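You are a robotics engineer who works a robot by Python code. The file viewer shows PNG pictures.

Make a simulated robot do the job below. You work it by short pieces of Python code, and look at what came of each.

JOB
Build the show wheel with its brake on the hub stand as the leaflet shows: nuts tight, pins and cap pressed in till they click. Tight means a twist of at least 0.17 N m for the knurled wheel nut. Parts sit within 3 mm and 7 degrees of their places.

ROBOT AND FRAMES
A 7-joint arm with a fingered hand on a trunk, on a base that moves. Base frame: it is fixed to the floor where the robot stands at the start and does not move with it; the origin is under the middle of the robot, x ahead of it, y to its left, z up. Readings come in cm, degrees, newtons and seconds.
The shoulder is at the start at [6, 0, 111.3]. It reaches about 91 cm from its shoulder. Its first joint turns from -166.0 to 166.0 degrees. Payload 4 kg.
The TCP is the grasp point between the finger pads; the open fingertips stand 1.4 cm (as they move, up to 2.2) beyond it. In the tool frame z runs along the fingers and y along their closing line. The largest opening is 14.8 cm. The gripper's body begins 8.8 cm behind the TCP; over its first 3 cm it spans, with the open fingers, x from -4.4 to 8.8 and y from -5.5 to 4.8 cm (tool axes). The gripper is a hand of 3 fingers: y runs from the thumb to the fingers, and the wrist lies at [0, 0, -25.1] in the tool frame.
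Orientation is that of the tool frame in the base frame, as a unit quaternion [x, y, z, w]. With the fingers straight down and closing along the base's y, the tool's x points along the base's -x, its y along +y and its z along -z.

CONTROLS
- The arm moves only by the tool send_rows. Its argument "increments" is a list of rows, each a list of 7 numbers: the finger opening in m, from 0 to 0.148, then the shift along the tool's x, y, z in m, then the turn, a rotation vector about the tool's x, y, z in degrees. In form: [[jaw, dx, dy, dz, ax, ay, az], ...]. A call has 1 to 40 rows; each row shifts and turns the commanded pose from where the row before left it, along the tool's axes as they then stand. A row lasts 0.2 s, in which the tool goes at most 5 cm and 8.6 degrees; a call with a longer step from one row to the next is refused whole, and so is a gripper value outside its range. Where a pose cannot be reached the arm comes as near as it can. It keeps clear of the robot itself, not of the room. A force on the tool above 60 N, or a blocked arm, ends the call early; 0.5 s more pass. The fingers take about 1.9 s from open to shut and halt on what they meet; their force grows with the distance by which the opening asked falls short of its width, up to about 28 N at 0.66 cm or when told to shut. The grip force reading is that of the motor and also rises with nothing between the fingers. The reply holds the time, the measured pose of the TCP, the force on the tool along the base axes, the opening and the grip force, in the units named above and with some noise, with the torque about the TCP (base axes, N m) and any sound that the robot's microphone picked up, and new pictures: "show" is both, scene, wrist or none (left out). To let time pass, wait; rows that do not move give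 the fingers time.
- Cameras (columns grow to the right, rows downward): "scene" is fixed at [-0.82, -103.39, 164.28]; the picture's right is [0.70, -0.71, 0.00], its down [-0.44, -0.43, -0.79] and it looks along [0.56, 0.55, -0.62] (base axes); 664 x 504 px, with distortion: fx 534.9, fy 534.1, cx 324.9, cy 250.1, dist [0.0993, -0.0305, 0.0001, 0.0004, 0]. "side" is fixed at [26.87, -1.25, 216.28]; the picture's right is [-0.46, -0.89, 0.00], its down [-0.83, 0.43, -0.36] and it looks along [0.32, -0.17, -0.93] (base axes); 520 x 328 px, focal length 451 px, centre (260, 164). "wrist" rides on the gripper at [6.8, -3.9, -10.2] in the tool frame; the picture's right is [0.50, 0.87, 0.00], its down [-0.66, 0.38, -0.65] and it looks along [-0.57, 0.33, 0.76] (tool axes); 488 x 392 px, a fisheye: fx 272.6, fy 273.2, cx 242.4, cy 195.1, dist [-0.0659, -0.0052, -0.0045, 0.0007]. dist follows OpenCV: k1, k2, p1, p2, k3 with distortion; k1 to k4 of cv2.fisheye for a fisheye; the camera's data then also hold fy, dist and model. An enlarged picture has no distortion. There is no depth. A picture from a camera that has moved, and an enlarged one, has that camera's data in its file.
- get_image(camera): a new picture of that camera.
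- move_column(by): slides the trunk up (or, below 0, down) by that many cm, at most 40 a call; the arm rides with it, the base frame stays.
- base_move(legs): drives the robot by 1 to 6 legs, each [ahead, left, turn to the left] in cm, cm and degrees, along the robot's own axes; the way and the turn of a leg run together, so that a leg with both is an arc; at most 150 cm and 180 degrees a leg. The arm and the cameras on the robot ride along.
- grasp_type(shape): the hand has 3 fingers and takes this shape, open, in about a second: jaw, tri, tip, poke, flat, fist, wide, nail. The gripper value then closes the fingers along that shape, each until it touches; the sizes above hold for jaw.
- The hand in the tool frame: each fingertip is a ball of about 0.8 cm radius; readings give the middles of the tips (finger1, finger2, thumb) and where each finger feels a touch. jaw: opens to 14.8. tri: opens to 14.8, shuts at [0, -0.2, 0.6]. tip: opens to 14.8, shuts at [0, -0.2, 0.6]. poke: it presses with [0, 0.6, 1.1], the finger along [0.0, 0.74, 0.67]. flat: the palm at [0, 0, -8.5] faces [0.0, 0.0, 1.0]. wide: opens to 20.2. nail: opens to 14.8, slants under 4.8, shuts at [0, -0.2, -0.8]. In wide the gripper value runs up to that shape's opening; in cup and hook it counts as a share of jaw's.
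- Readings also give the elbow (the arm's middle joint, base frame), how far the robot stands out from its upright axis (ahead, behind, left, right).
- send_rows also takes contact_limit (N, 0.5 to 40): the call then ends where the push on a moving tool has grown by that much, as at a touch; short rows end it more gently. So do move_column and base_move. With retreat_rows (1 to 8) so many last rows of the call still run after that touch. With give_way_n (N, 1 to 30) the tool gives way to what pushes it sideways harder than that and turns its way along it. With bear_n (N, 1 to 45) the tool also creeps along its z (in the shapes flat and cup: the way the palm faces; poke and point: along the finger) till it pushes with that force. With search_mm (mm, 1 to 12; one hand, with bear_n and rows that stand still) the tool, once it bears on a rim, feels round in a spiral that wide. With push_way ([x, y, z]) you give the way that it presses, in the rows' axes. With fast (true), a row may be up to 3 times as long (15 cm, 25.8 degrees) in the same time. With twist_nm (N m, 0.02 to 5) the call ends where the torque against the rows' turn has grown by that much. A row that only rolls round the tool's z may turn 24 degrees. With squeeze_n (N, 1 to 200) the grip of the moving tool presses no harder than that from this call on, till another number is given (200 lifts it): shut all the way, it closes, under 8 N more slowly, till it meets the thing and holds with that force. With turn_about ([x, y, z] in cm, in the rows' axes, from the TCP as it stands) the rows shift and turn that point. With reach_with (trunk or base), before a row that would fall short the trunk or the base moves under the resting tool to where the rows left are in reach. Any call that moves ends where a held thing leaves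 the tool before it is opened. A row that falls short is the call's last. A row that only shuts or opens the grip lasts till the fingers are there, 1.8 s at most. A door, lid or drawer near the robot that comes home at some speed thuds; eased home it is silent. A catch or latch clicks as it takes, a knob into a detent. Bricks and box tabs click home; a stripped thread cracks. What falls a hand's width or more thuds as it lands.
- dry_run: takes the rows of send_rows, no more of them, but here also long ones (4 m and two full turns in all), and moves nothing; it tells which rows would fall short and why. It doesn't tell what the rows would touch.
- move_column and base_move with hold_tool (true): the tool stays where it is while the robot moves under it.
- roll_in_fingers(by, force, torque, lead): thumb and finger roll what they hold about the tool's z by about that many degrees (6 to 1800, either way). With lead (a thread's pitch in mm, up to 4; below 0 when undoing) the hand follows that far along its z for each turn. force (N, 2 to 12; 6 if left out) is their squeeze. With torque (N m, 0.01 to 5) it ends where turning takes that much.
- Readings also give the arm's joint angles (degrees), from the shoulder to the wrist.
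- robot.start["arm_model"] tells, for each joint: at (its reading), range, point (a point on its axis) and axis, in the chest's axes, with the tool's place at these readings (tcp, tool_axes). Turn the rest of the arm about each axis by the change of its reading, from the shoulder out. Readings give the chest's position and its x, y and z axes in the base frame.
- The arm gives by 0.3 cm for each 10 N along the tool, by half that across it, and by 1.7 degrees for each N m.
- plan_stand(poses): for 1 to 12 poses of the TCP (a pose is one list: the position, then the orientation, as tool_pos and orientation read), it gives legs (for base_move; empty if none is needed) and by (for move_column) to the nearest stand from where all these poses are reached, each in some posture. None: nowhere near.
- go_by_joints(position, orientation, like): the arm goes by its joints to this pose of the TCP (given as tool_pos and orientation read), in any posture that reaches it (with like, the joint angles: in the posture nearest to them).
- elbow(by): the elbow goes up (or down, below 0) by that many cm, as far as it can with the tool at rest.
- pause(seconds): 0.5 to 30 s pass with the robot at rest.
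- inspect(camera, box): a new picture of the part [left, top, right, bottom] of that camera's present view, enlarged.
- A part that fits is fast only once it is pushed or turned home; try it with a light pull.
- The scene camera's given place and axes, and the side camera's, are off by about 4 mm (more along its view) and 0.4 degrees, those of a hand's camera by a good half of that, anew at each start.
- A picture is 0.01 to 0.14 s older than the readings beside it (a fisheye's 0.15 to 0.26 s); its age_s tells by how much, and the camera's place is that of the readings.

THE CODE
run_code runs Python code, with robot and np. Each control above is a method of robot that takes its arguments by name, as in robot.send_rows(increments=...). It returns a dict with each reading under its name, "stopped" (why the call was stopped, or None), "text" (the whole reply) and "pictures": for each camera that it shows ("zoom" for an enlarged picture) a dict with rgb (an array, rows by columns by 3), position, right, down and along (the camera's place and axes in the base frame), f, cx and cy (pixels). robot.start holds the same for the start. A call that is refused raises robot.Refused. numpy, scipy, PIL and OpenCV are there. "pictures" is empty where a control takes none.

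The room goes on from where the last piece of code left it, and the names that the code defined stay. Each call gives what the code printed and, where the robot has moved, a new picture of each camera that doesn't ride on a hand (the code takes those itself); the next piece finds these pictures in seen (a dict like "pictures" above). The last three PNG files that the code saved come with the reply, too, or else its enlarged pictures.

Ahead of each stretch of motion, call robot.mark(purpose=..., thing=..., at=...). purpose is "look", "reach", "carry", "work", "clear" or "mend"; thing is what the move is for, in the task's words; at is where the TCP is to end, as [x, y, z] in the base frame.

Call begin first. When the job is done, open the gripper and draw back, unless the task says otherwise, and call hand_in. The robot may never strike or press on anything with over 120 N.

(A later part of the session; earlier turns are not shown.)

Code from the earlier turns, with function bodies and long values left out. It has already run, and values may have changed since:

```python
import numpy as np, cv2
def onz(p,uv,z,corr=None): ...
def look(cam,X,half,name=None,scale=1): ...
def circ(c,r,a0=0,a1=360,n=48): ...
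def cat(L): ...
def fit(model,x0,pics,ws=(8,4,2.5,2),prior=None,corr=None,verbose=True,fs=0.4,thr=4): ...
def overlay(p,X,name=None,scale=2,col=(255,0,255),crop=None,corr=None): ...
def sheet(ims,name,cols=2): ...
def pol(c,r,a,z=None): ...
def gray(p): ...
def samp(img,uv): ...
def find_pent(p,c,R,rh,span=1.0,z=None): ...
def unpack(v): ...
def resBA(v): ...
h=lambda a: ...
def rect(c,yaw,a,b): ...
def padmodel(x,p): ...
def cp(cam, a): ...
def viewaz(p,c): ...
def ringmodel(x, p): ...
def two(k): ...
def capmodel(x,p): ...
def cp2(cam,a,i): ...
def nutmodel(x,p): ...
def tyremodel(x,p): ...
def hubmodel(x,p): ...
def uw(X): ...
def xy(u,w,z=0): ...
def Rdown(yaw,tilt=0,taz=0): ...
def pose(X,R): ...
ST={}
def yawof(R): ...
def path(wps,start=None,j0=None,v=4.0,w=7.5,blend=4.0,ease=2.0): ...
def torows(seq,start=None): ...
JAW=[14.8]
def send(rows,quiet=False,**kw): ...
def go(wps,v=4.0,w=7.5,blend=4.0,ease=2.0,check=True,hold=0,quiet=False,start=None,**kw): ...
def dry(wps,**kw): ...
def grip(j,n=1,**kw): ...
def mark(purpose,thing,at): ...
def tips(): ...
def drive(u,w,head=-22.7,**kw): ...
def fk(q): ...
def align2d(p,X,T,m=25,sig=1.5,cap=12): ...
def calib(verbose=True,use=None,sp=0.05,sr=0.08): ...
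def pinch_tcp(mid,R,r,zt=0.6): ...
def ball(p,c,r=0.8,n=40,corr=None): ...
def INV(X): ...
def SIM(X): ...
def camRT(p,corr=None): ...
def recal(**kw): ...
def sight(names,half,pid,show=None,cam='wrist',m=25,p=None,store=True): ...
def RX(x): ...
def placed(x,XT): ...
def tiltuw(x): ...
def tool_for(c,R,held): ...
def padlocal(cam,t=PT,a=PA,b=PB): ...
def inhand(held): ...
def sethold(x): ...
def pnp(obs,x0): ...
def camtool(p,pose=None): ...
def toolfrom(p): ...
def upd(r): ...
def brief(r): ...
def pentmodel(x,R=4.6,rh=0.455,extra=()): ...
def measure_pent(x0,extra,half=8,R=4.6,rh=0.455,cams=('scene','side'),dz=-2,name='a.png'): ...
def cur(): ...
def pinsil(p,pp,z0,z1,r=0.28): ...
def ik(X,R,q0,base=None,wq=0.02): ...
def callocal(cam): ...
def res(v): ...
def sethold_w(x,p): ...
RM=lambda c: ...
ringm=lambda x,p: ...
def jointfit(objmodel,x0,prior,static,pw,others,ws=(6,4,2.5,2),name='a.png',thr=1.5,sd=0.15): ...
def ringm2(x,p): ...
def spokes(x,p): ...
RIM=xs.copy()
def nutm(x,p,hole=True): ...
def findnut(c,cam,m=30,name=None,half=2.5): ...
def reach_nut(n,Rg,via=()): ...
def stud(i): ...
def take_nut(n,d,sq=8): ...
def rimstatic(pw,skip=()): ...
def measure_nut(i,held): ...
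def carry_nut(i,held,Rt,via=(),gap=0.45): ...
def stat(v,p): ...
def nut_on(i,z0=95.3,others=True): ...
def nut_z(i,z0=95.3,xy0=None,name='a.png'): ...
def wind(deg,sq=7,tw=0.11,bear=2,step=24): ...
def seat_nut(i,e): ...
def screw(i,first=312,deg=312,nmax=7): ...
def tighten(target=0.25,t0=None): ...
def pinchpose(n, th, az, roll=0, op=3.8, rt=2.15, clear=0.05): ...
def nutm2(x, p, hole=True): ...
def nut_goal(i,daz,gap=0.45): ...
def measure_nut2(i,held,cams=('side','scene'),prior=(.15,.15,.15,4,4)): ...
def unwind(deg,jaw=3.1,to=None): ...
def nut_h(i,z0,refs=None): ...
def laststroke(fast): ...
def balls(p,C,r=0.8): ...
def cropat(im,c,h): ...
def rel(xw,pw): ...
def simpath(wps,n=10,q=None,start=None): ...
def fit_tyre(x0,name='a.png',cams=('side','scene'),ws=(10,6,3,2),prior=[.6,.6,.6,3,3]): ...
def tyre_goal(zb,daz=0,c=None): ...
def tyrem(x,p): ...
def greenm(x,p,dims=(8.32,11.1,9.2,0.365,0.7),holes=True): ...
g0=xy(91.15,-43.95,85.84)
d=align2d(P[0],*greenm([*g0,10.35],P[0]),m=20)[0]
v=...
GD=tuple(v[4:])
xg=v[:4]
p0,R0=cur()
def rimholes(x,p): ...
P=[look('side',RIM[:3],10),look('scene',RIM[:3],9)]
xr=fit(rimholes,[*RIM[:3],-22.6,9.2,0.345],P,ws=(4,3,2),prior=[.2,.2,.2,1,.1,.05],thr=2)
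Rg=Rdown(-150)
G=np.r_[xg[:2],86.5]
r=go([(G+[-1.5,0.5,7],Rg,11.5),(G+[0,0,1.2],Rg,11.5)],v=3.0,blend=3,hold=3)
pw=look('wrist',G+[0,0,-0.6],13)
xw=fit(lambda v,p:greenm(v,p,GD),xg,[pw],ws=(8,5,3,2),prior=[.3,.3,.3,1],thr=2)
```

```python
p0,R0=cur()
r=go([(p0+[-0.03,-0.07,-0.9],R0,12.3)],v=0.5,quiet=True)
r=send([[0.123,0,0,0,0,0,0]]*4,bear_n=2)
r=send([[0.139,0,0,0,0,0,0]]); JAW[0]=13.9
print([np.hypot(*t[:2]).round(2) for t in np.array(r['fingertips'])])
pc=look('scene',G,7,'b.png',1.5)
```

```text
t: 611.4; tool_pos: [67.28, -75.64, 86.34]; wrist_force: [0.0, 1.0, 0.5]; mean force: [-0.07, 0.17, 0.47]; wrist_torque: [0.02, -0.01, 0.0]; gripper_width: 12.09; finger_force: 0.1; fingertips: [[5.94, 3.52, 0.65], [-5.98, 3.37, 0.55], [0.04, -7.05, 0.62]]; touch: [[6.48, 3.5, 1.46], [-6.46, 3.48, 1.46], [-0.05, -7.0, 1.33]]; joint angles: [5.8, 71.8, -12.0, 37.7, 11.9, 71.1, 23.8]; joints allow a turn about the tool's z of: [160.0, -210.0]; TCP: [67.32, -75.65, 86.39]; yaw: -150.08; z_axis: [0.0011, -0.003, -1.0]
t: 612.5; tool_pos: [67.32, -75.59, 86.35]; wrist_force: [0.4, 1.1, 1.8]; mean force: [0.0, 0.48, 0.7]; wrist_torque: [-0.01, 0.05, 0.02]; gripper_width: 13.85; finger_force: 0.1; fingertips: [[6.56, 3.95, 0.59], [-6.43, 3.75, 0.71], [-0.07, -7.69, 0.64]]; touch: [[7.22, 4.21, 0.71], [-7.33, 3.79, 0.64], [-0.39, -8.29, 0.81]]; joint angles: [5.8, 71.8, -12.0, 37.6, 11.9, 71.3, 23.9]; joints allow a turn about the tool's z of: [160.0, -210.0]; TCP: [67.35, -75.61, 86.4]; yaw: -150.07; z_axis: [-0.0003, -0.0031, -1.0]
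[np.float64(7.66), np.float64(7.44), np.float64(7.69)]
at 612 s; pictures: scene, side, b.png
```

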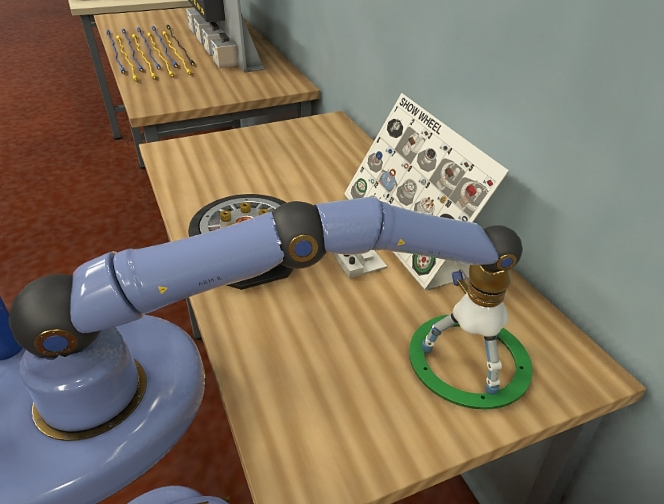

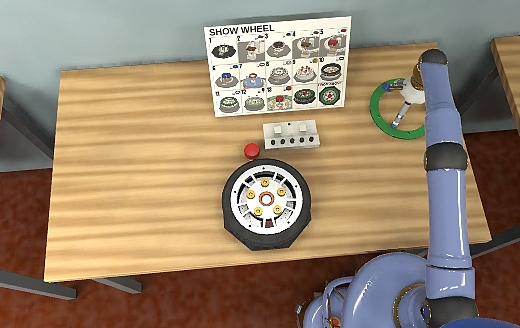

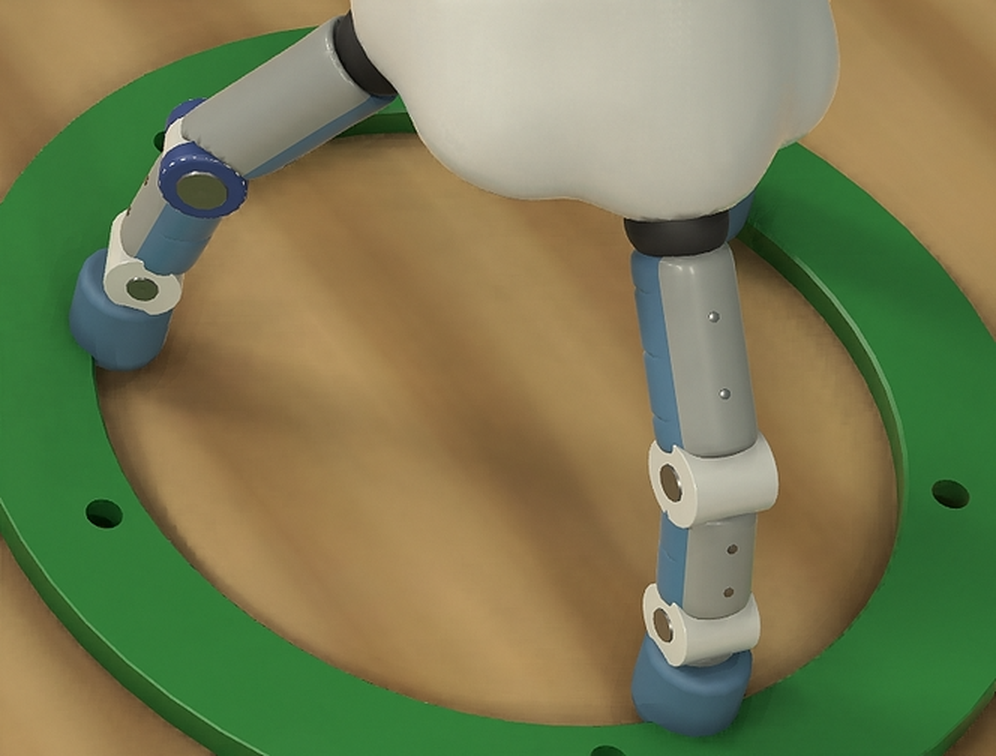

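```python
r=send([[0.144,0,0,0,0,0,0]]); JAW[0]=14.4
mark('carry','green ring',np.r_[xr[:2],94.8])
p0,R0=cur(); r=go([(p0+[0,0,1.6],R0)],v=0.6,hold=3)
def fit_green(x0,cams=('side','scene'),ws=(8,5,3,2),prior=[.3,.3,.5,1.5,2,2],name='a.png'):
    P=[look(c,np.array(x0[:3]),11 if c=='side' else 9.5) for c in cams]
    x=fit(lambda v,p:greenm(v,p,GD),x0,P,ws=ws,prior=prior,thr=2)
    if name: sheet([overlay(p,greenm(x,p,GD)[0],scale=1.8 if p['cam']=='side' else 1.4) for p in P],name,2)
    return x
xg2=fit_green([*xg[:2],xg[2]+1.5,xg[3],0,0],ws=(14,8,4,2)); print('ring - TCP',(xg2[:3]-cur()[0]).round(2))
```

```text
t: 613.6; tool_pos: [67.25, -75.66, 86.48]; wrist_force: [1.5, 0.7, 1.8]; mean force: [0.67, 1.51, 2.17]; wrist_torque: [0.15, 0.02, -0.05]; gripper_width: 14.27; finger_force: 0.1; fingertips: [[6.61, 3.74, 0.72], [-6.46, 3.83, 0.8], [0.02, -7.75, 0.68]]; touch: [[7.33, 4.15, 0.87], [-7.35, 3.85, 0.75], [-0.42, -8.48, 0.68]]; joint angles: [5.8, 71.7, -12.0, 37.7, 11.9, 71.2, 24.0]; joints allow a turn about the tool's z of: [160.0, -210.0]; TCP: [67.24, -75.63, 86.48]; yaw: -150.15; z_axis: [-0.0005, -0.0041, -1.0]
t: 615.4; tool_pos: [67.22, -75.77, 88.0]; wrist_force: [0.8, -0.2, 0.2]; mean force: [0.05, 0.09, 0.21]; wrist_torque: [-0.01, 0.01, -0.04]; gripper_width: 14.42; finger_force: 0.1; fingertips: [[7.03, 3.97, 0.61], [-7.05, 4.03, 0.67], [0.03, -8.02, 0.63]]; joint angles: [5.8, 70.7, -12.1, 37.2, 11.8, 72.8, 24.0]; joints allow a turn about the tool's z of: [160.0, -210.0]; TCP: [67.3, -75.66, 87.98]; yaw: -150.07; z_axis: [0.0001, -0.0019, -1.0]
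[ 67.356 -75.893  86.968  12.099   3.478  -0.153] [('side', 149, 210, 0.52), ('scene', 63, 210, 1.01)]
ring - TCP [ 0.05 -0.23 -1.01]
at 615 s; pictures: scene, side, a.png
```

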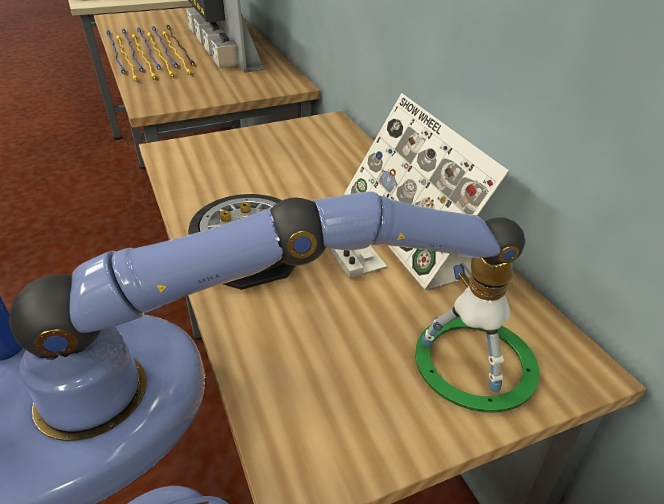

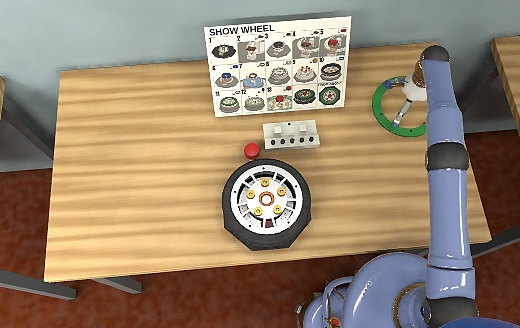

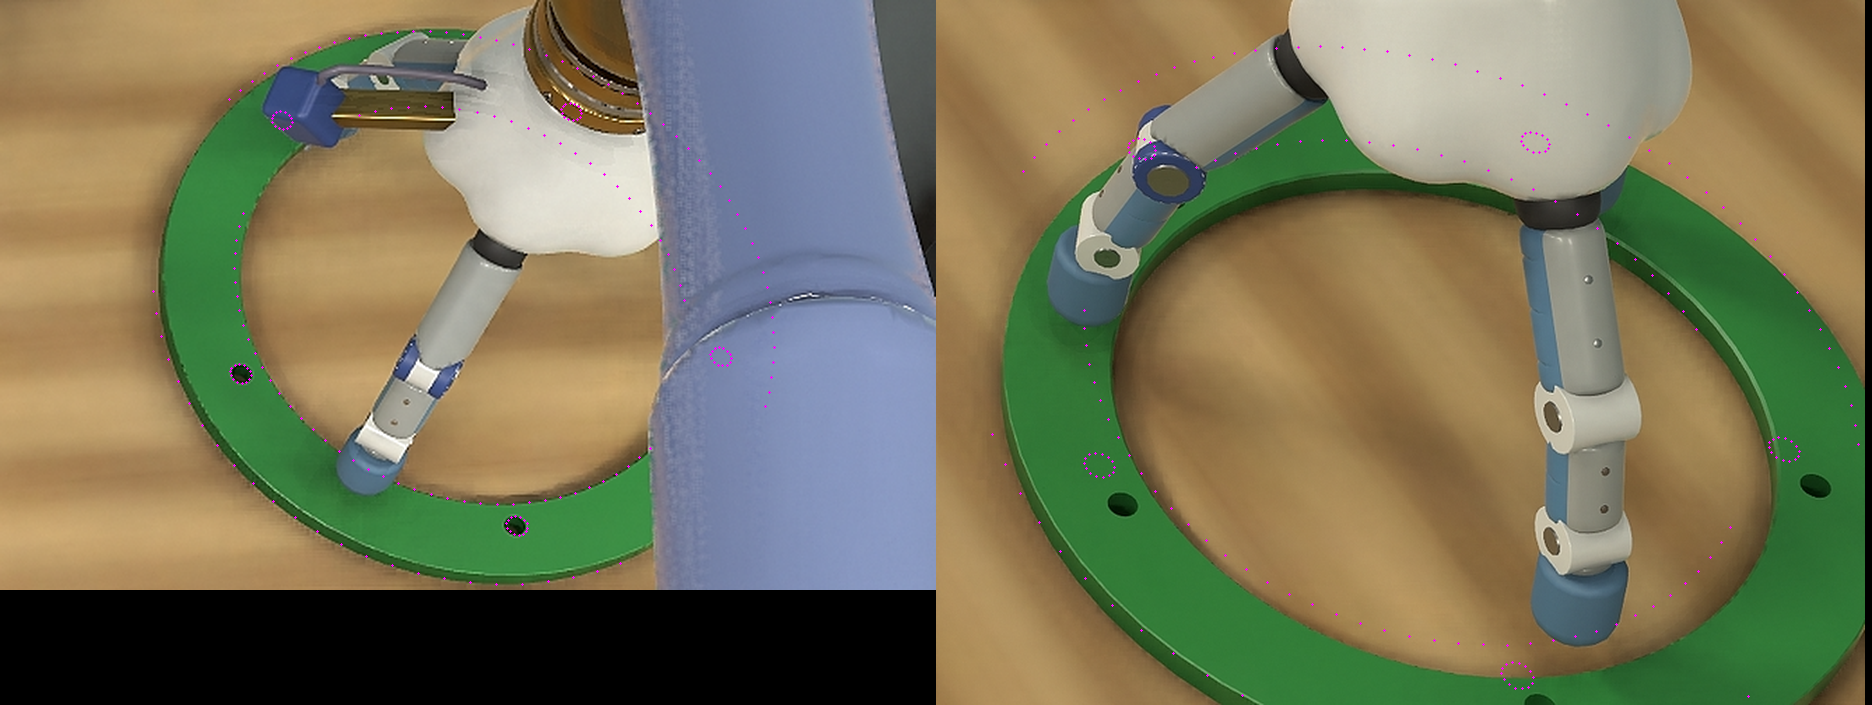

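```python
ps=look('side',xg[:3],11); d=align2d(ps,*greenm(xg,ps,GD),m=40)[0]; print(d)
xg=fit_green([*(xg[:2]+d[:2]),xg[2],xg[3],0,0],ws=(12,8,4,2),prior=[.5,.5,.02,3,.1,.1],name='c.png'); print(uw(xg[:3]))
tw,Rw=cur()
pt=look('wrist',tw+Rw.apply([0,-7.5,-2.0]),4,'a.png',1.8); pf=look('wrist',tw+Rw.apply([6.6,3.8,-2.0]),4,'b.png',1.8)
```

```text
[ 0.42  -1.211 -0.   ]
[ 67.626 -76.739  85.88   10.594  -0.002  -0.007] [('side', 154, 210, 0.25), ('scene', 167, 210, 0.2)]
[ 92.002 -44.697]
at 615 s; pictures: c.png, a.png, b.png
```

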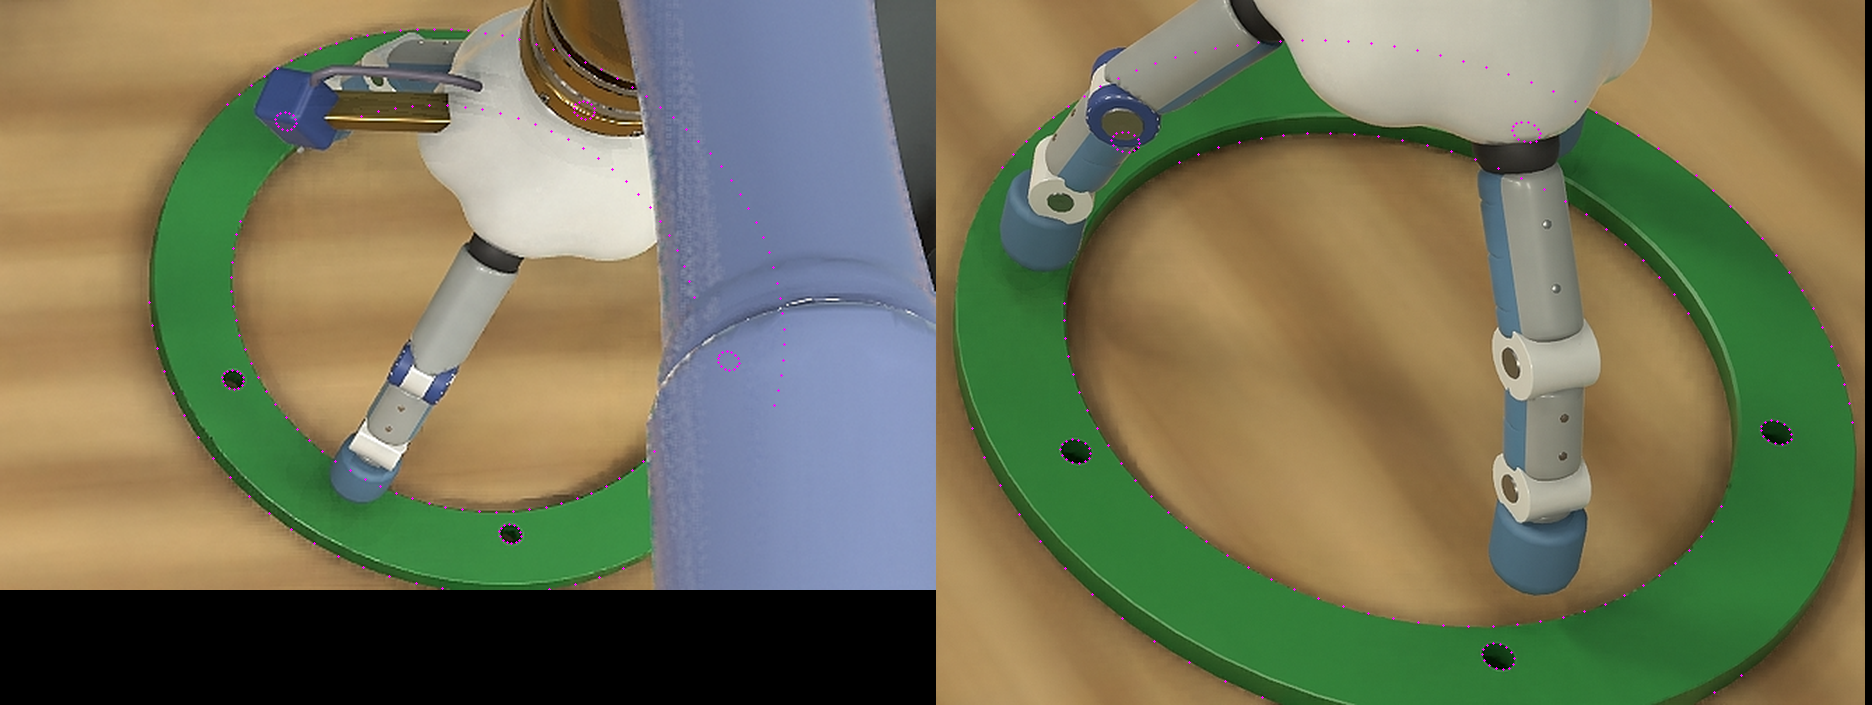

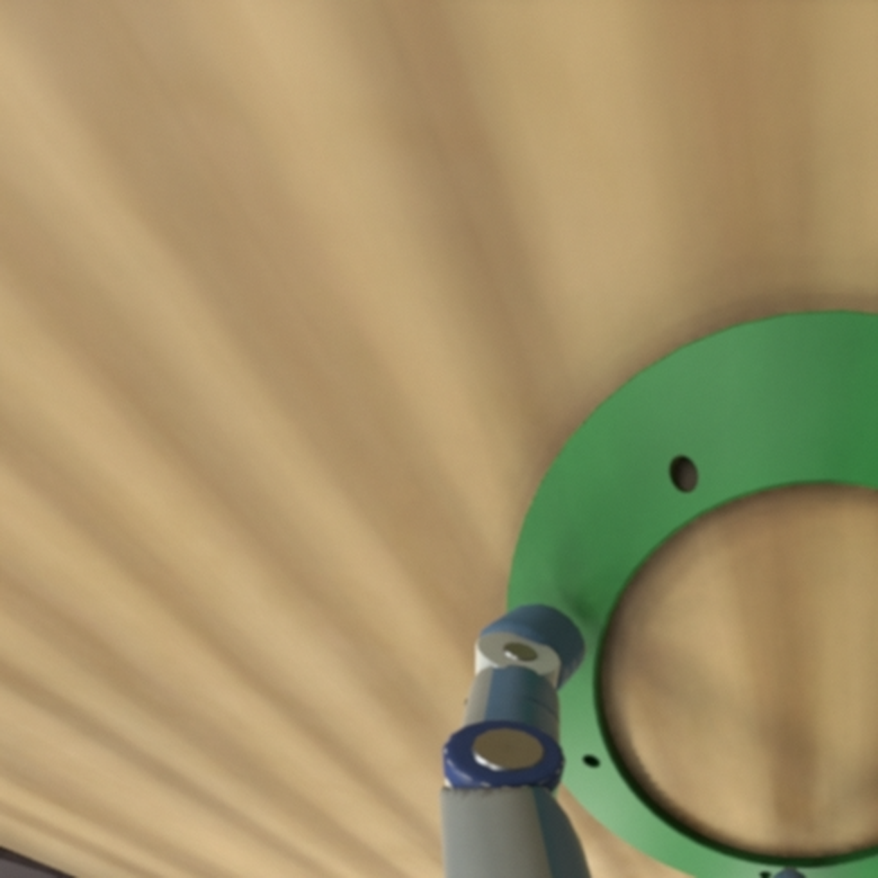

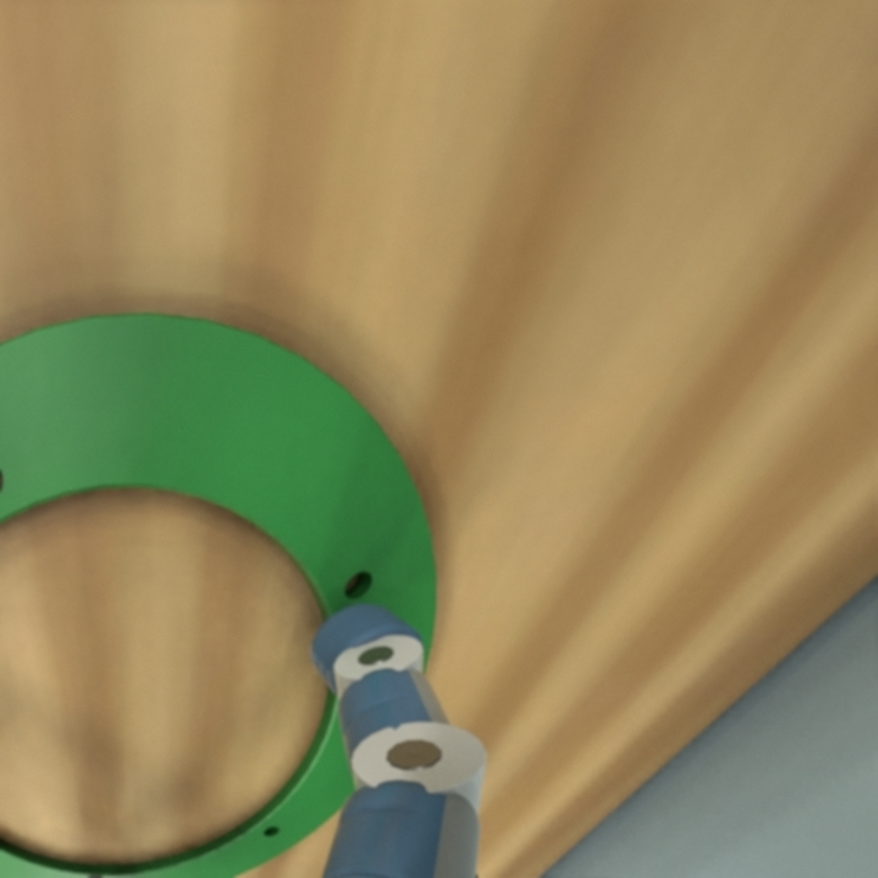

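```python
def inplane(p,px,n,off):
    tw,Rw=toolfrom(p); o=Rw.inv().apply(np.array(p['position'])-tw); X=onz(p,np.array(px)/1.8,cur()[0][2]-1); d=Rw.inv().apply(X-np.array(p['position']))
    n=np.array(n,float); t=(off-o@n)/(d@n); return o+t*d
for off in (0.85,1.05):
    for nm,px in [('thumb DIP',(520,651)),('thumb PIP',(508,748))]:
        X=inplane(pt,px,[1,0,0],off+(0.1 if 'PIP' in nm else 0)); print(off,nm,'r',round(-X[1],2),'z',round(X[2],2))
    for nm,px in [('f1 DIP',(375,655)),('f1 PIP',(414,754))]:
        X=inplane(pf,px,[0.5,-0.866,0],off+(0.1 if 'PIP' in nm else 0)); print(off,nm,'r',round(X[:2]@[0.866,0.5],2),'z',round(X[2],2))
print(ST['fingertips'])
T=tips(); pc=look('scene',T[2]+[0,0,1],2,'a.png',1.5); overlay(pc,np.r_[balls(pc,T[2:3]),np.array([T[2]+[0,0,z] for z in np.arange(-1,3,0.1)])],'a.png',1.6)
pc=look('scene',T[1]+[0,0,1],2); overlay(pc,np.r_[balls(pc,T[1:2]),np.array([T[1]+[0,0,z] for z in np.arange(-1,3,0.1)])],'b.png',1.6)
```

```text
0.85 thumb DIP r 7.83 z -1.76
0.85 thumb PIP r 6.44 z -4.83
0.85 f1 DIP r 7.82 z -1.86
0.85 f1 PIP r 6.75 z -5.11
1.05 thumb DIP r 7.69 z -2.04
1.05 thumb PIP r 6.35 z -5.01
1.05 f1 DIP r 7.69 z -2.14
1.05 f1 PIP r 6.65 z -5.29
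[[7.03, 3.97, 0.61], [-7.05, 4.03, 0.67], [0.03, -8.02, 0.63]]
at 615 s; pictures: a.png, b.png
```

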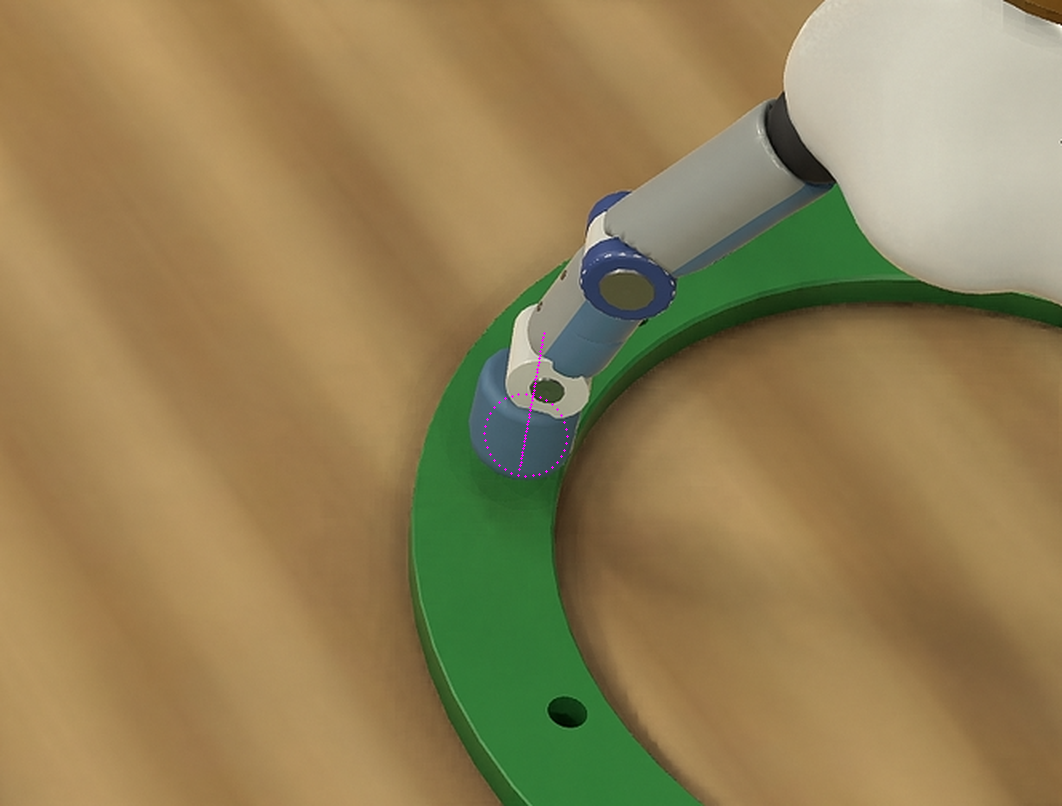

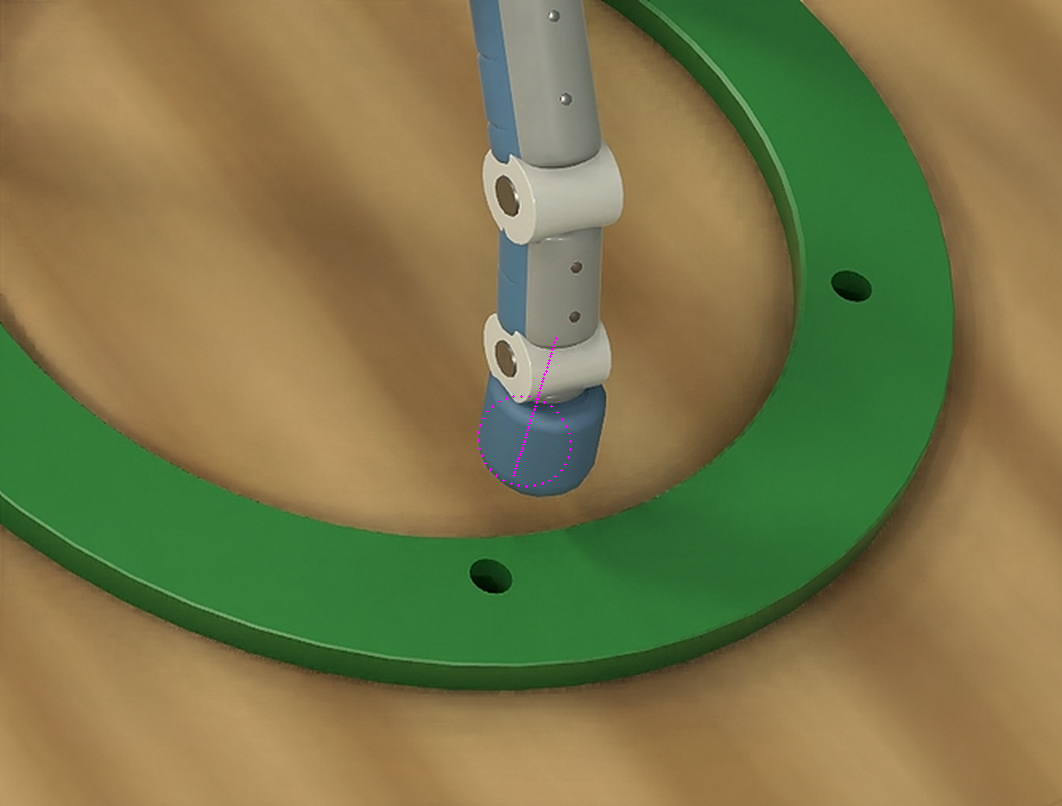

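```python
mark('mend','green ring',np.r_[xg[:2],86.35])
thz=-150-90
Rg2=Rdown(-150,0.8,thz+180)   # the thumb's side a little lower
print((Rg2.apply([0,-7.6,0.6])[2],Rg2.apply([6.6,3.8,0.6])[2]))
G=np.r_[xg[:2]+[-0.03,0.03],86.5]
r=go([(G+[0,0,1.2],Rg2,13.0),(G,Rg2,13.0)],v=0.6,blend=0.3,quiet=True)
r=send([[0.13,0,0,0,0,0,0]]*3+[[0.142,0,0,0,0,0,0],[0.153,0,0,0,0,0,0]]+[[0.153,0,0,0,0,0,0.01]]*3,bear_n=7); JAW[0]=15.3
print([np.hypot(*t[:2]).round(2) for t in np.array(r['fingertips'])],np.round(tips(),2))
pc=look('scene',G,7,'b.png',1.5)
```

```text
(np.float64(-0.7060540849830866), np.float64(-0.5468852291168306))
t: 624.3; tool_pos: [67.57, -76.85, 86.35]; wrist_force: [0.8, -0.7, 1.0]; wrist_torque: [0.0, 0.0, -0.01]; gripper_width: 17.17; finger_force: 0.1; fingertips: [[9.08, 5.14, -0.56], [-8.09, 4.69, -0.12], [-0.02, -8.84, 0.24]]; touch: [None, None, [-0.51, -9.72, 0.34]]; joint angles: [7.0, 74.5, -11.9, 32.2, 11.8, 73.2, 23.9]; joints allow a turn about the tool's z of: [150.0, -200.0]; TCP: [67.63, -76.74, 86.35]; yaw: -150.0; z_axis: [0.0078, -0.0108, -0.9999]
[np.float64(10.43), np.float64(9.35), np.float64(8.84)] [[ 78.05 -76.65  86.99]
 [ 62.96 -84.85  86.52]
 [ 63.19 -69.1   85.99]]
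at 624 s; pictures: scene, side, b.png
```

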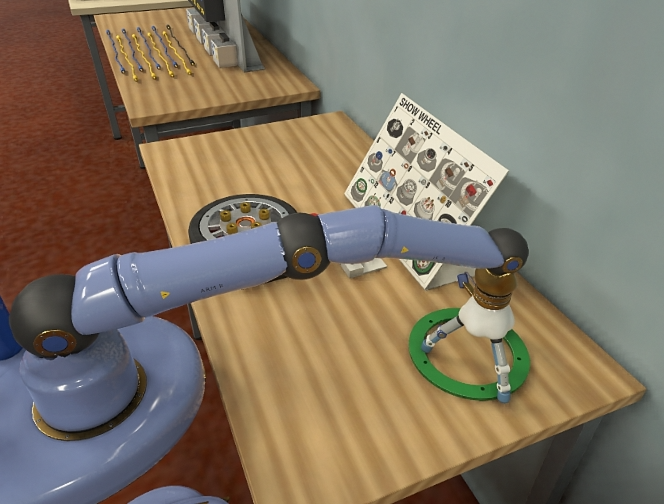

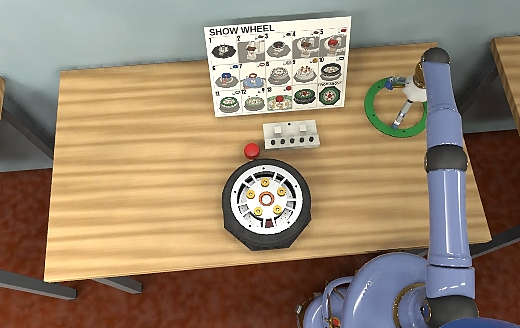

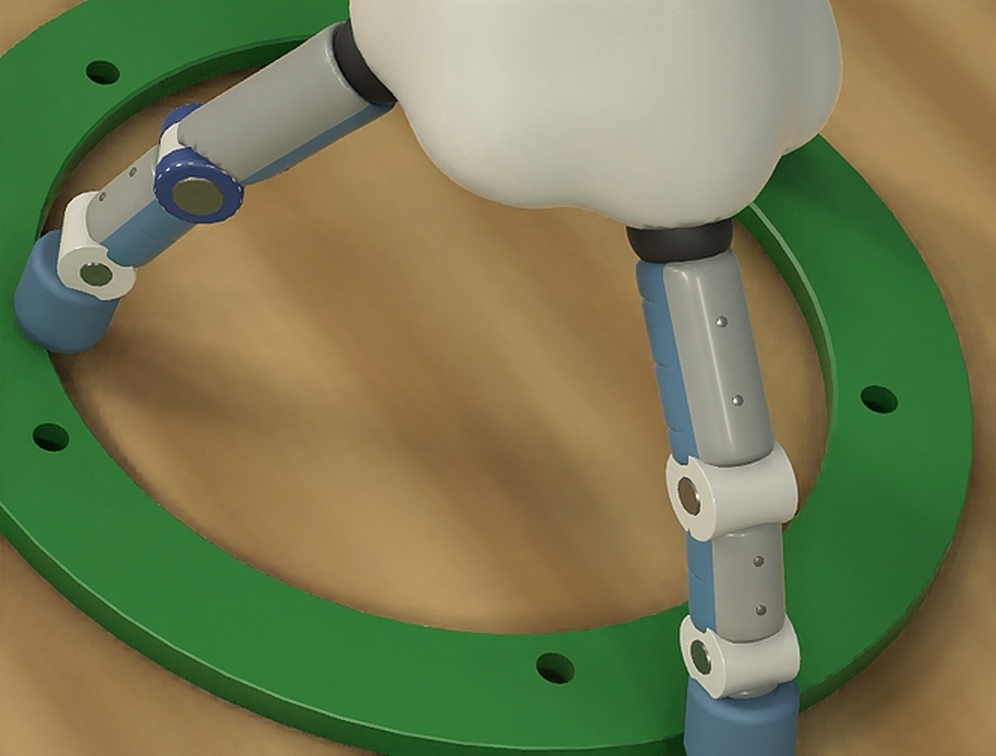

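```python
p0,R0=cur()
r=go([(p0+[0,0,1.5],R0,15.3),(p0+[-3,4,5],Rdown(-125),14)],v=2.0,w=8,blend=1,quiet=True)
r=robot.grasp_type(shape='nail'); upd(r); JAW[0]=14.8; brief(r)
ps=look('side',xg[:3],12); d=align2d(ps,*greenm(xg,ps,GD),m=80)[0]; print(d)
xg=fit_green([*(xg[:2]+d[:2]),xg[2],xg[3],0,0],ws=(14,8,4,2),prior=[.5,.5,.02,4,.1,.1]); print(uw(xg[:3]))
```

```text
t: 626.2; tool_pos: [67.62, -76.89, 86.55]; wrist_force: [0.1, -0.1, 4.2]; wrist_torque: [-0.02, -0.25, -0.01]; gripper_width: 14.77; finger_force: 0.0; fingertips: [[7.48, 4.31, 0.42], [-7.01, 4.05, 0.56], [-0.04, -8.21, 0.65]]; touch: [[8.01, 4.49, 0.91], [-6.58, 3.75, 0.77], None]; joint angles: [7.0, 74.0, -11.9, 32.7, 11.9, 72.8, 23.7]; TCP: [67.71, -76.87, 86.56]; yaw: -149.92; z_axis: [0.017, -0.0115, -0.9998]
[1.421 3.194 0.   ]
[ 69.131 -73.565  85.877  12.029  -0.009  -0.01 ] [('side', 189, 210, 0.22), ('scene', 152, 210, 0.16)]
[ 92.165 -41.188]
at 626 s; pictures: scene, side, a.png
```

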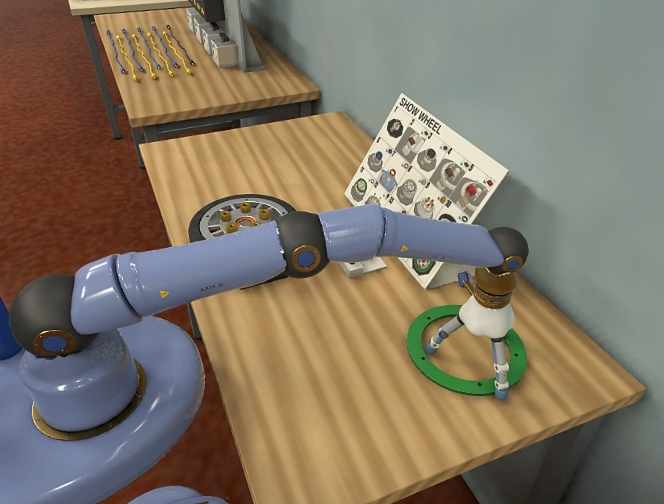

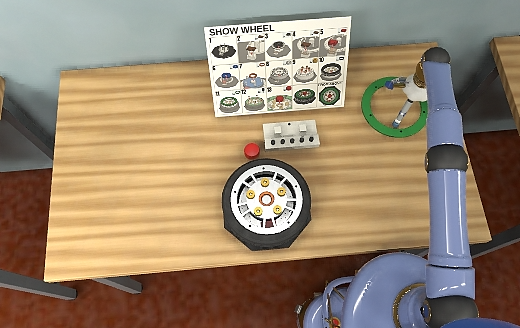

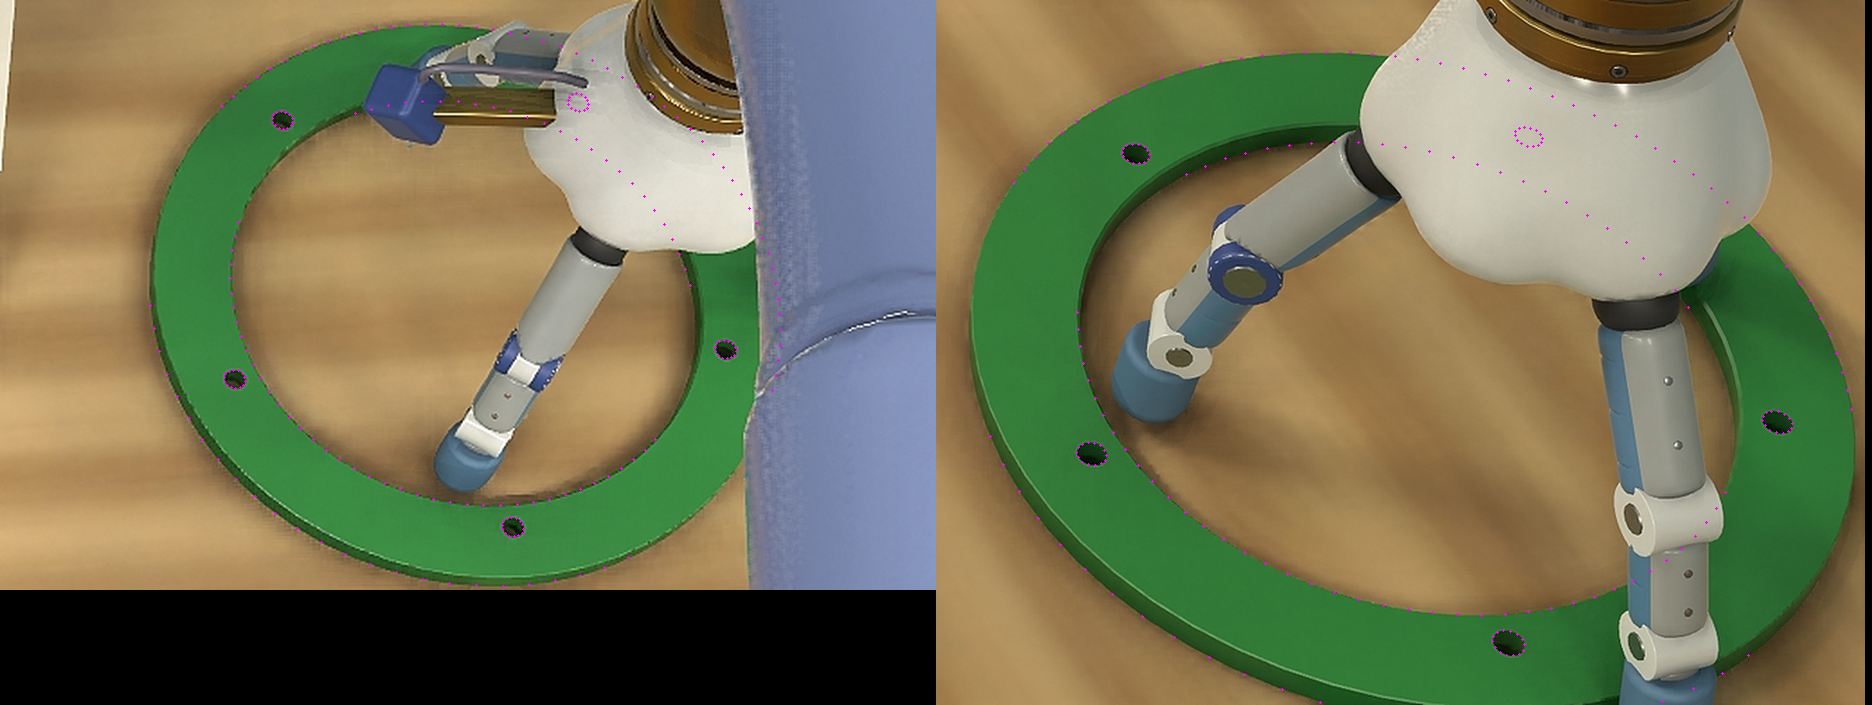

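```python
_go=go
def go(*a,**k):
    r=_go(*a,**k)
    if k.get('quiet') and r['stopped']: print('STOPPED:',r['stopped'])
    return r
p0,R0=cur()
r=go([(p0+[0,0,1.5],R0,14.8),(p0+[-1,2.5,4],Rdown(-135),14)],v=2.0,w=8,blend=1)
xg=fit_green([*xg],ws=(10,6,3,2),prior=[.5,.5,.02,4,.1,.1]); print(uw(xg[:3]))
```

```text
t: 627.6; tool_pos: [66.74, -74.44, 90.41]; wrist_force: [-0.2, 0.4, 0.1]; wrist_torque: [0.01, 0.03, 0.0]; gripper_width: 13.81; finger_force: 0.1; fingertips: [[6.68, 3.8, 0.69], [-6.53, 3.84, 0.63], [0.02, -7.79, 0.78]]; joint angles: [5.2, 65.0, -9.8, 43.9, 9.3, 71.8, 9.9]; joints allow a turn about the tool's z of: [170.0, -200.0]; TCP: [66.76, -74.38, 90.41]; yaw: -135.07; z_axis: [-0.0028, -0.0, -1.0]
[ 69.131 -73.564  85.88   12.03    0.011  -0.019] [('side', 182, 210, 0.19), ('scene', 171, 210, 0.23)]
[ 92.165 -41.187]
at 628 s; pictures: scene, side, a.png
```

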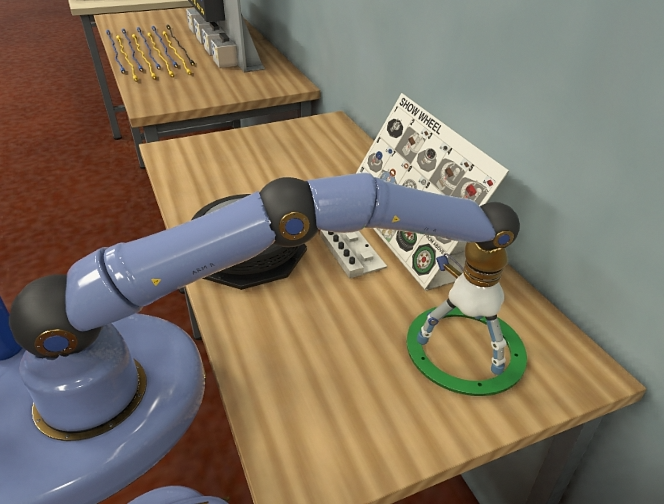

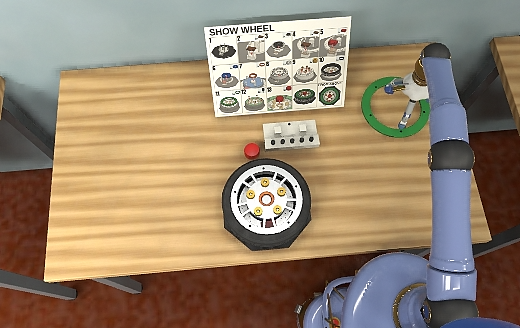

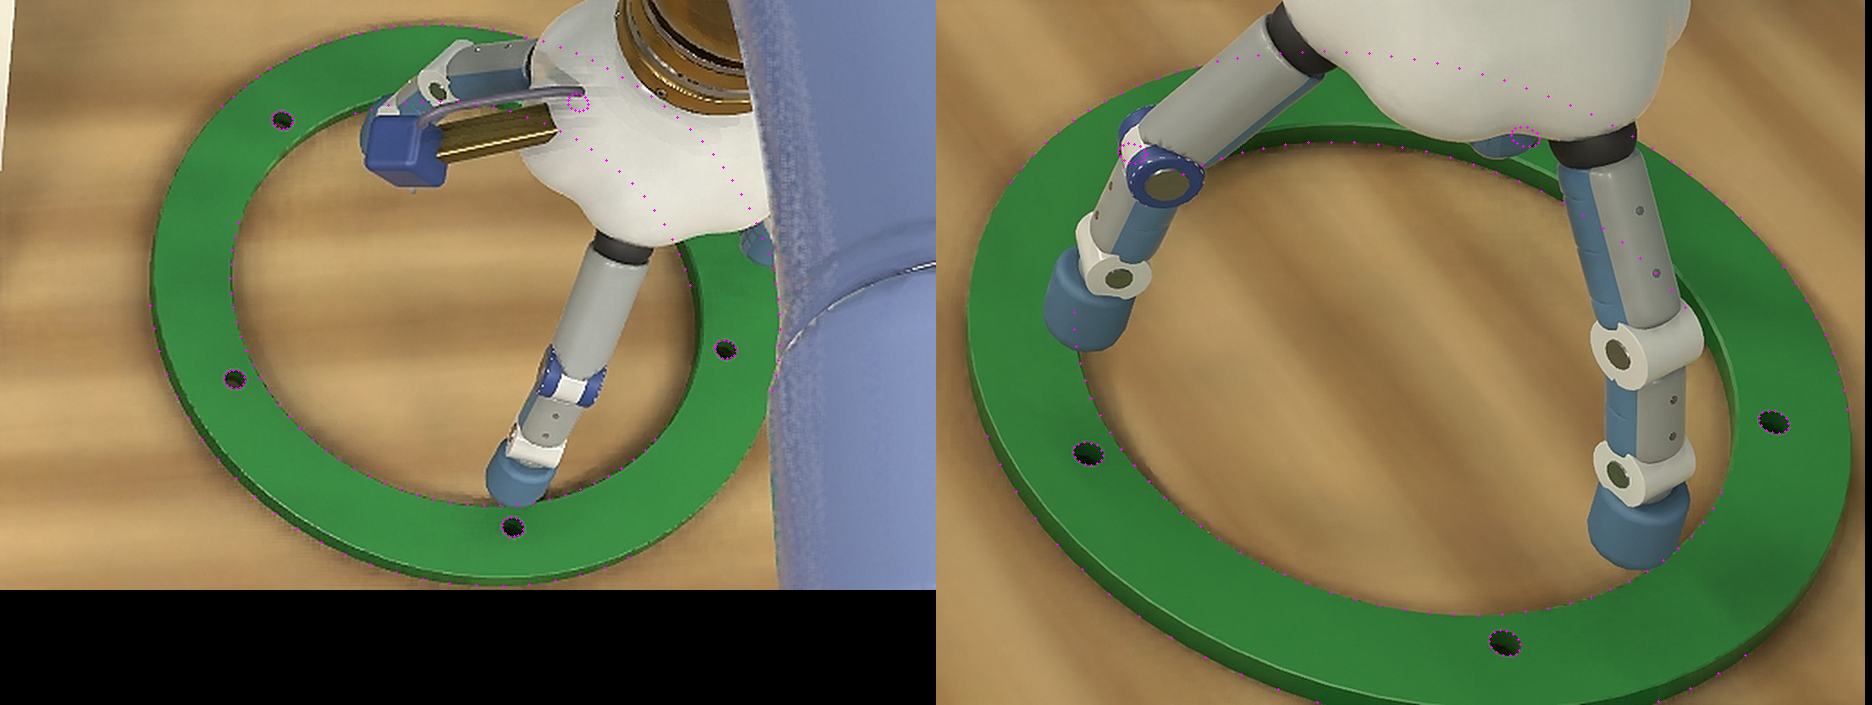

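```python
ga=xg[3]+72+(67.3-(xr[3]+72)); print(ga)
gd=np.array([np.cos(np.radians(ga)),np.sin(np.radians(ga)),0])
Rn=Rdown(ga-90); GP=np.r_[xg[:2],0]+gd*(9.71+0.75)
mark('reach','green ring',GP+[0,0,85.1])
r=go([(GP+[0,0,89],Rn,4.6),(GP+[0,0,87.0],Rn,4.6)],v=2.5,w=8.3,blend=1.5,hold=2)
T=tips(); print(np.round(T,2),[np.linalg.norm(t[:2]-xg[:2]).round(2) for t in T])
pw=look('wrist',GP+[0,0,86],5,'a.png',1.6); pc=look('scene',GP+[0,0,87],3,'b.png',1.4)
```

```text
101.86606060544337
t: 632.3; tool_pos: [66.77, -63.43, 87.0]; wrist_force: [0.9, 0.2, -0.2]; mean force: [0.52, -0.46, -0.34]; wrist_torque: [0.02, 0.03, 0.02]; gripper_width: 4.75; finger_force: 0.0; fingertips: [[2.67, 1.46, -0.93], [-2.65, 1.5, -0.81], [0.06, -3.08, -0.8]]; joint angles: [9.6, 57.6, 18.8, 67.6, -19.2, 58.0, -113.2]; joints allow a turn about the tool's z of: [320.0, -70.0]; TCP: [66.83, -63.37, 86.97]; yaw: 11.79; z_axis: [-0.0064, -0.0045, -1.0]
[[ 63.92 -62.48  87.92]
 [ 69.12 -61.35  87.76]
 [ 67.4  -66.39  87.78]] [np.float64(12.25), np.float64(12.21), np.float64(7.38)]
at 632 s; pictures: scene, side, a.png, b.png
```

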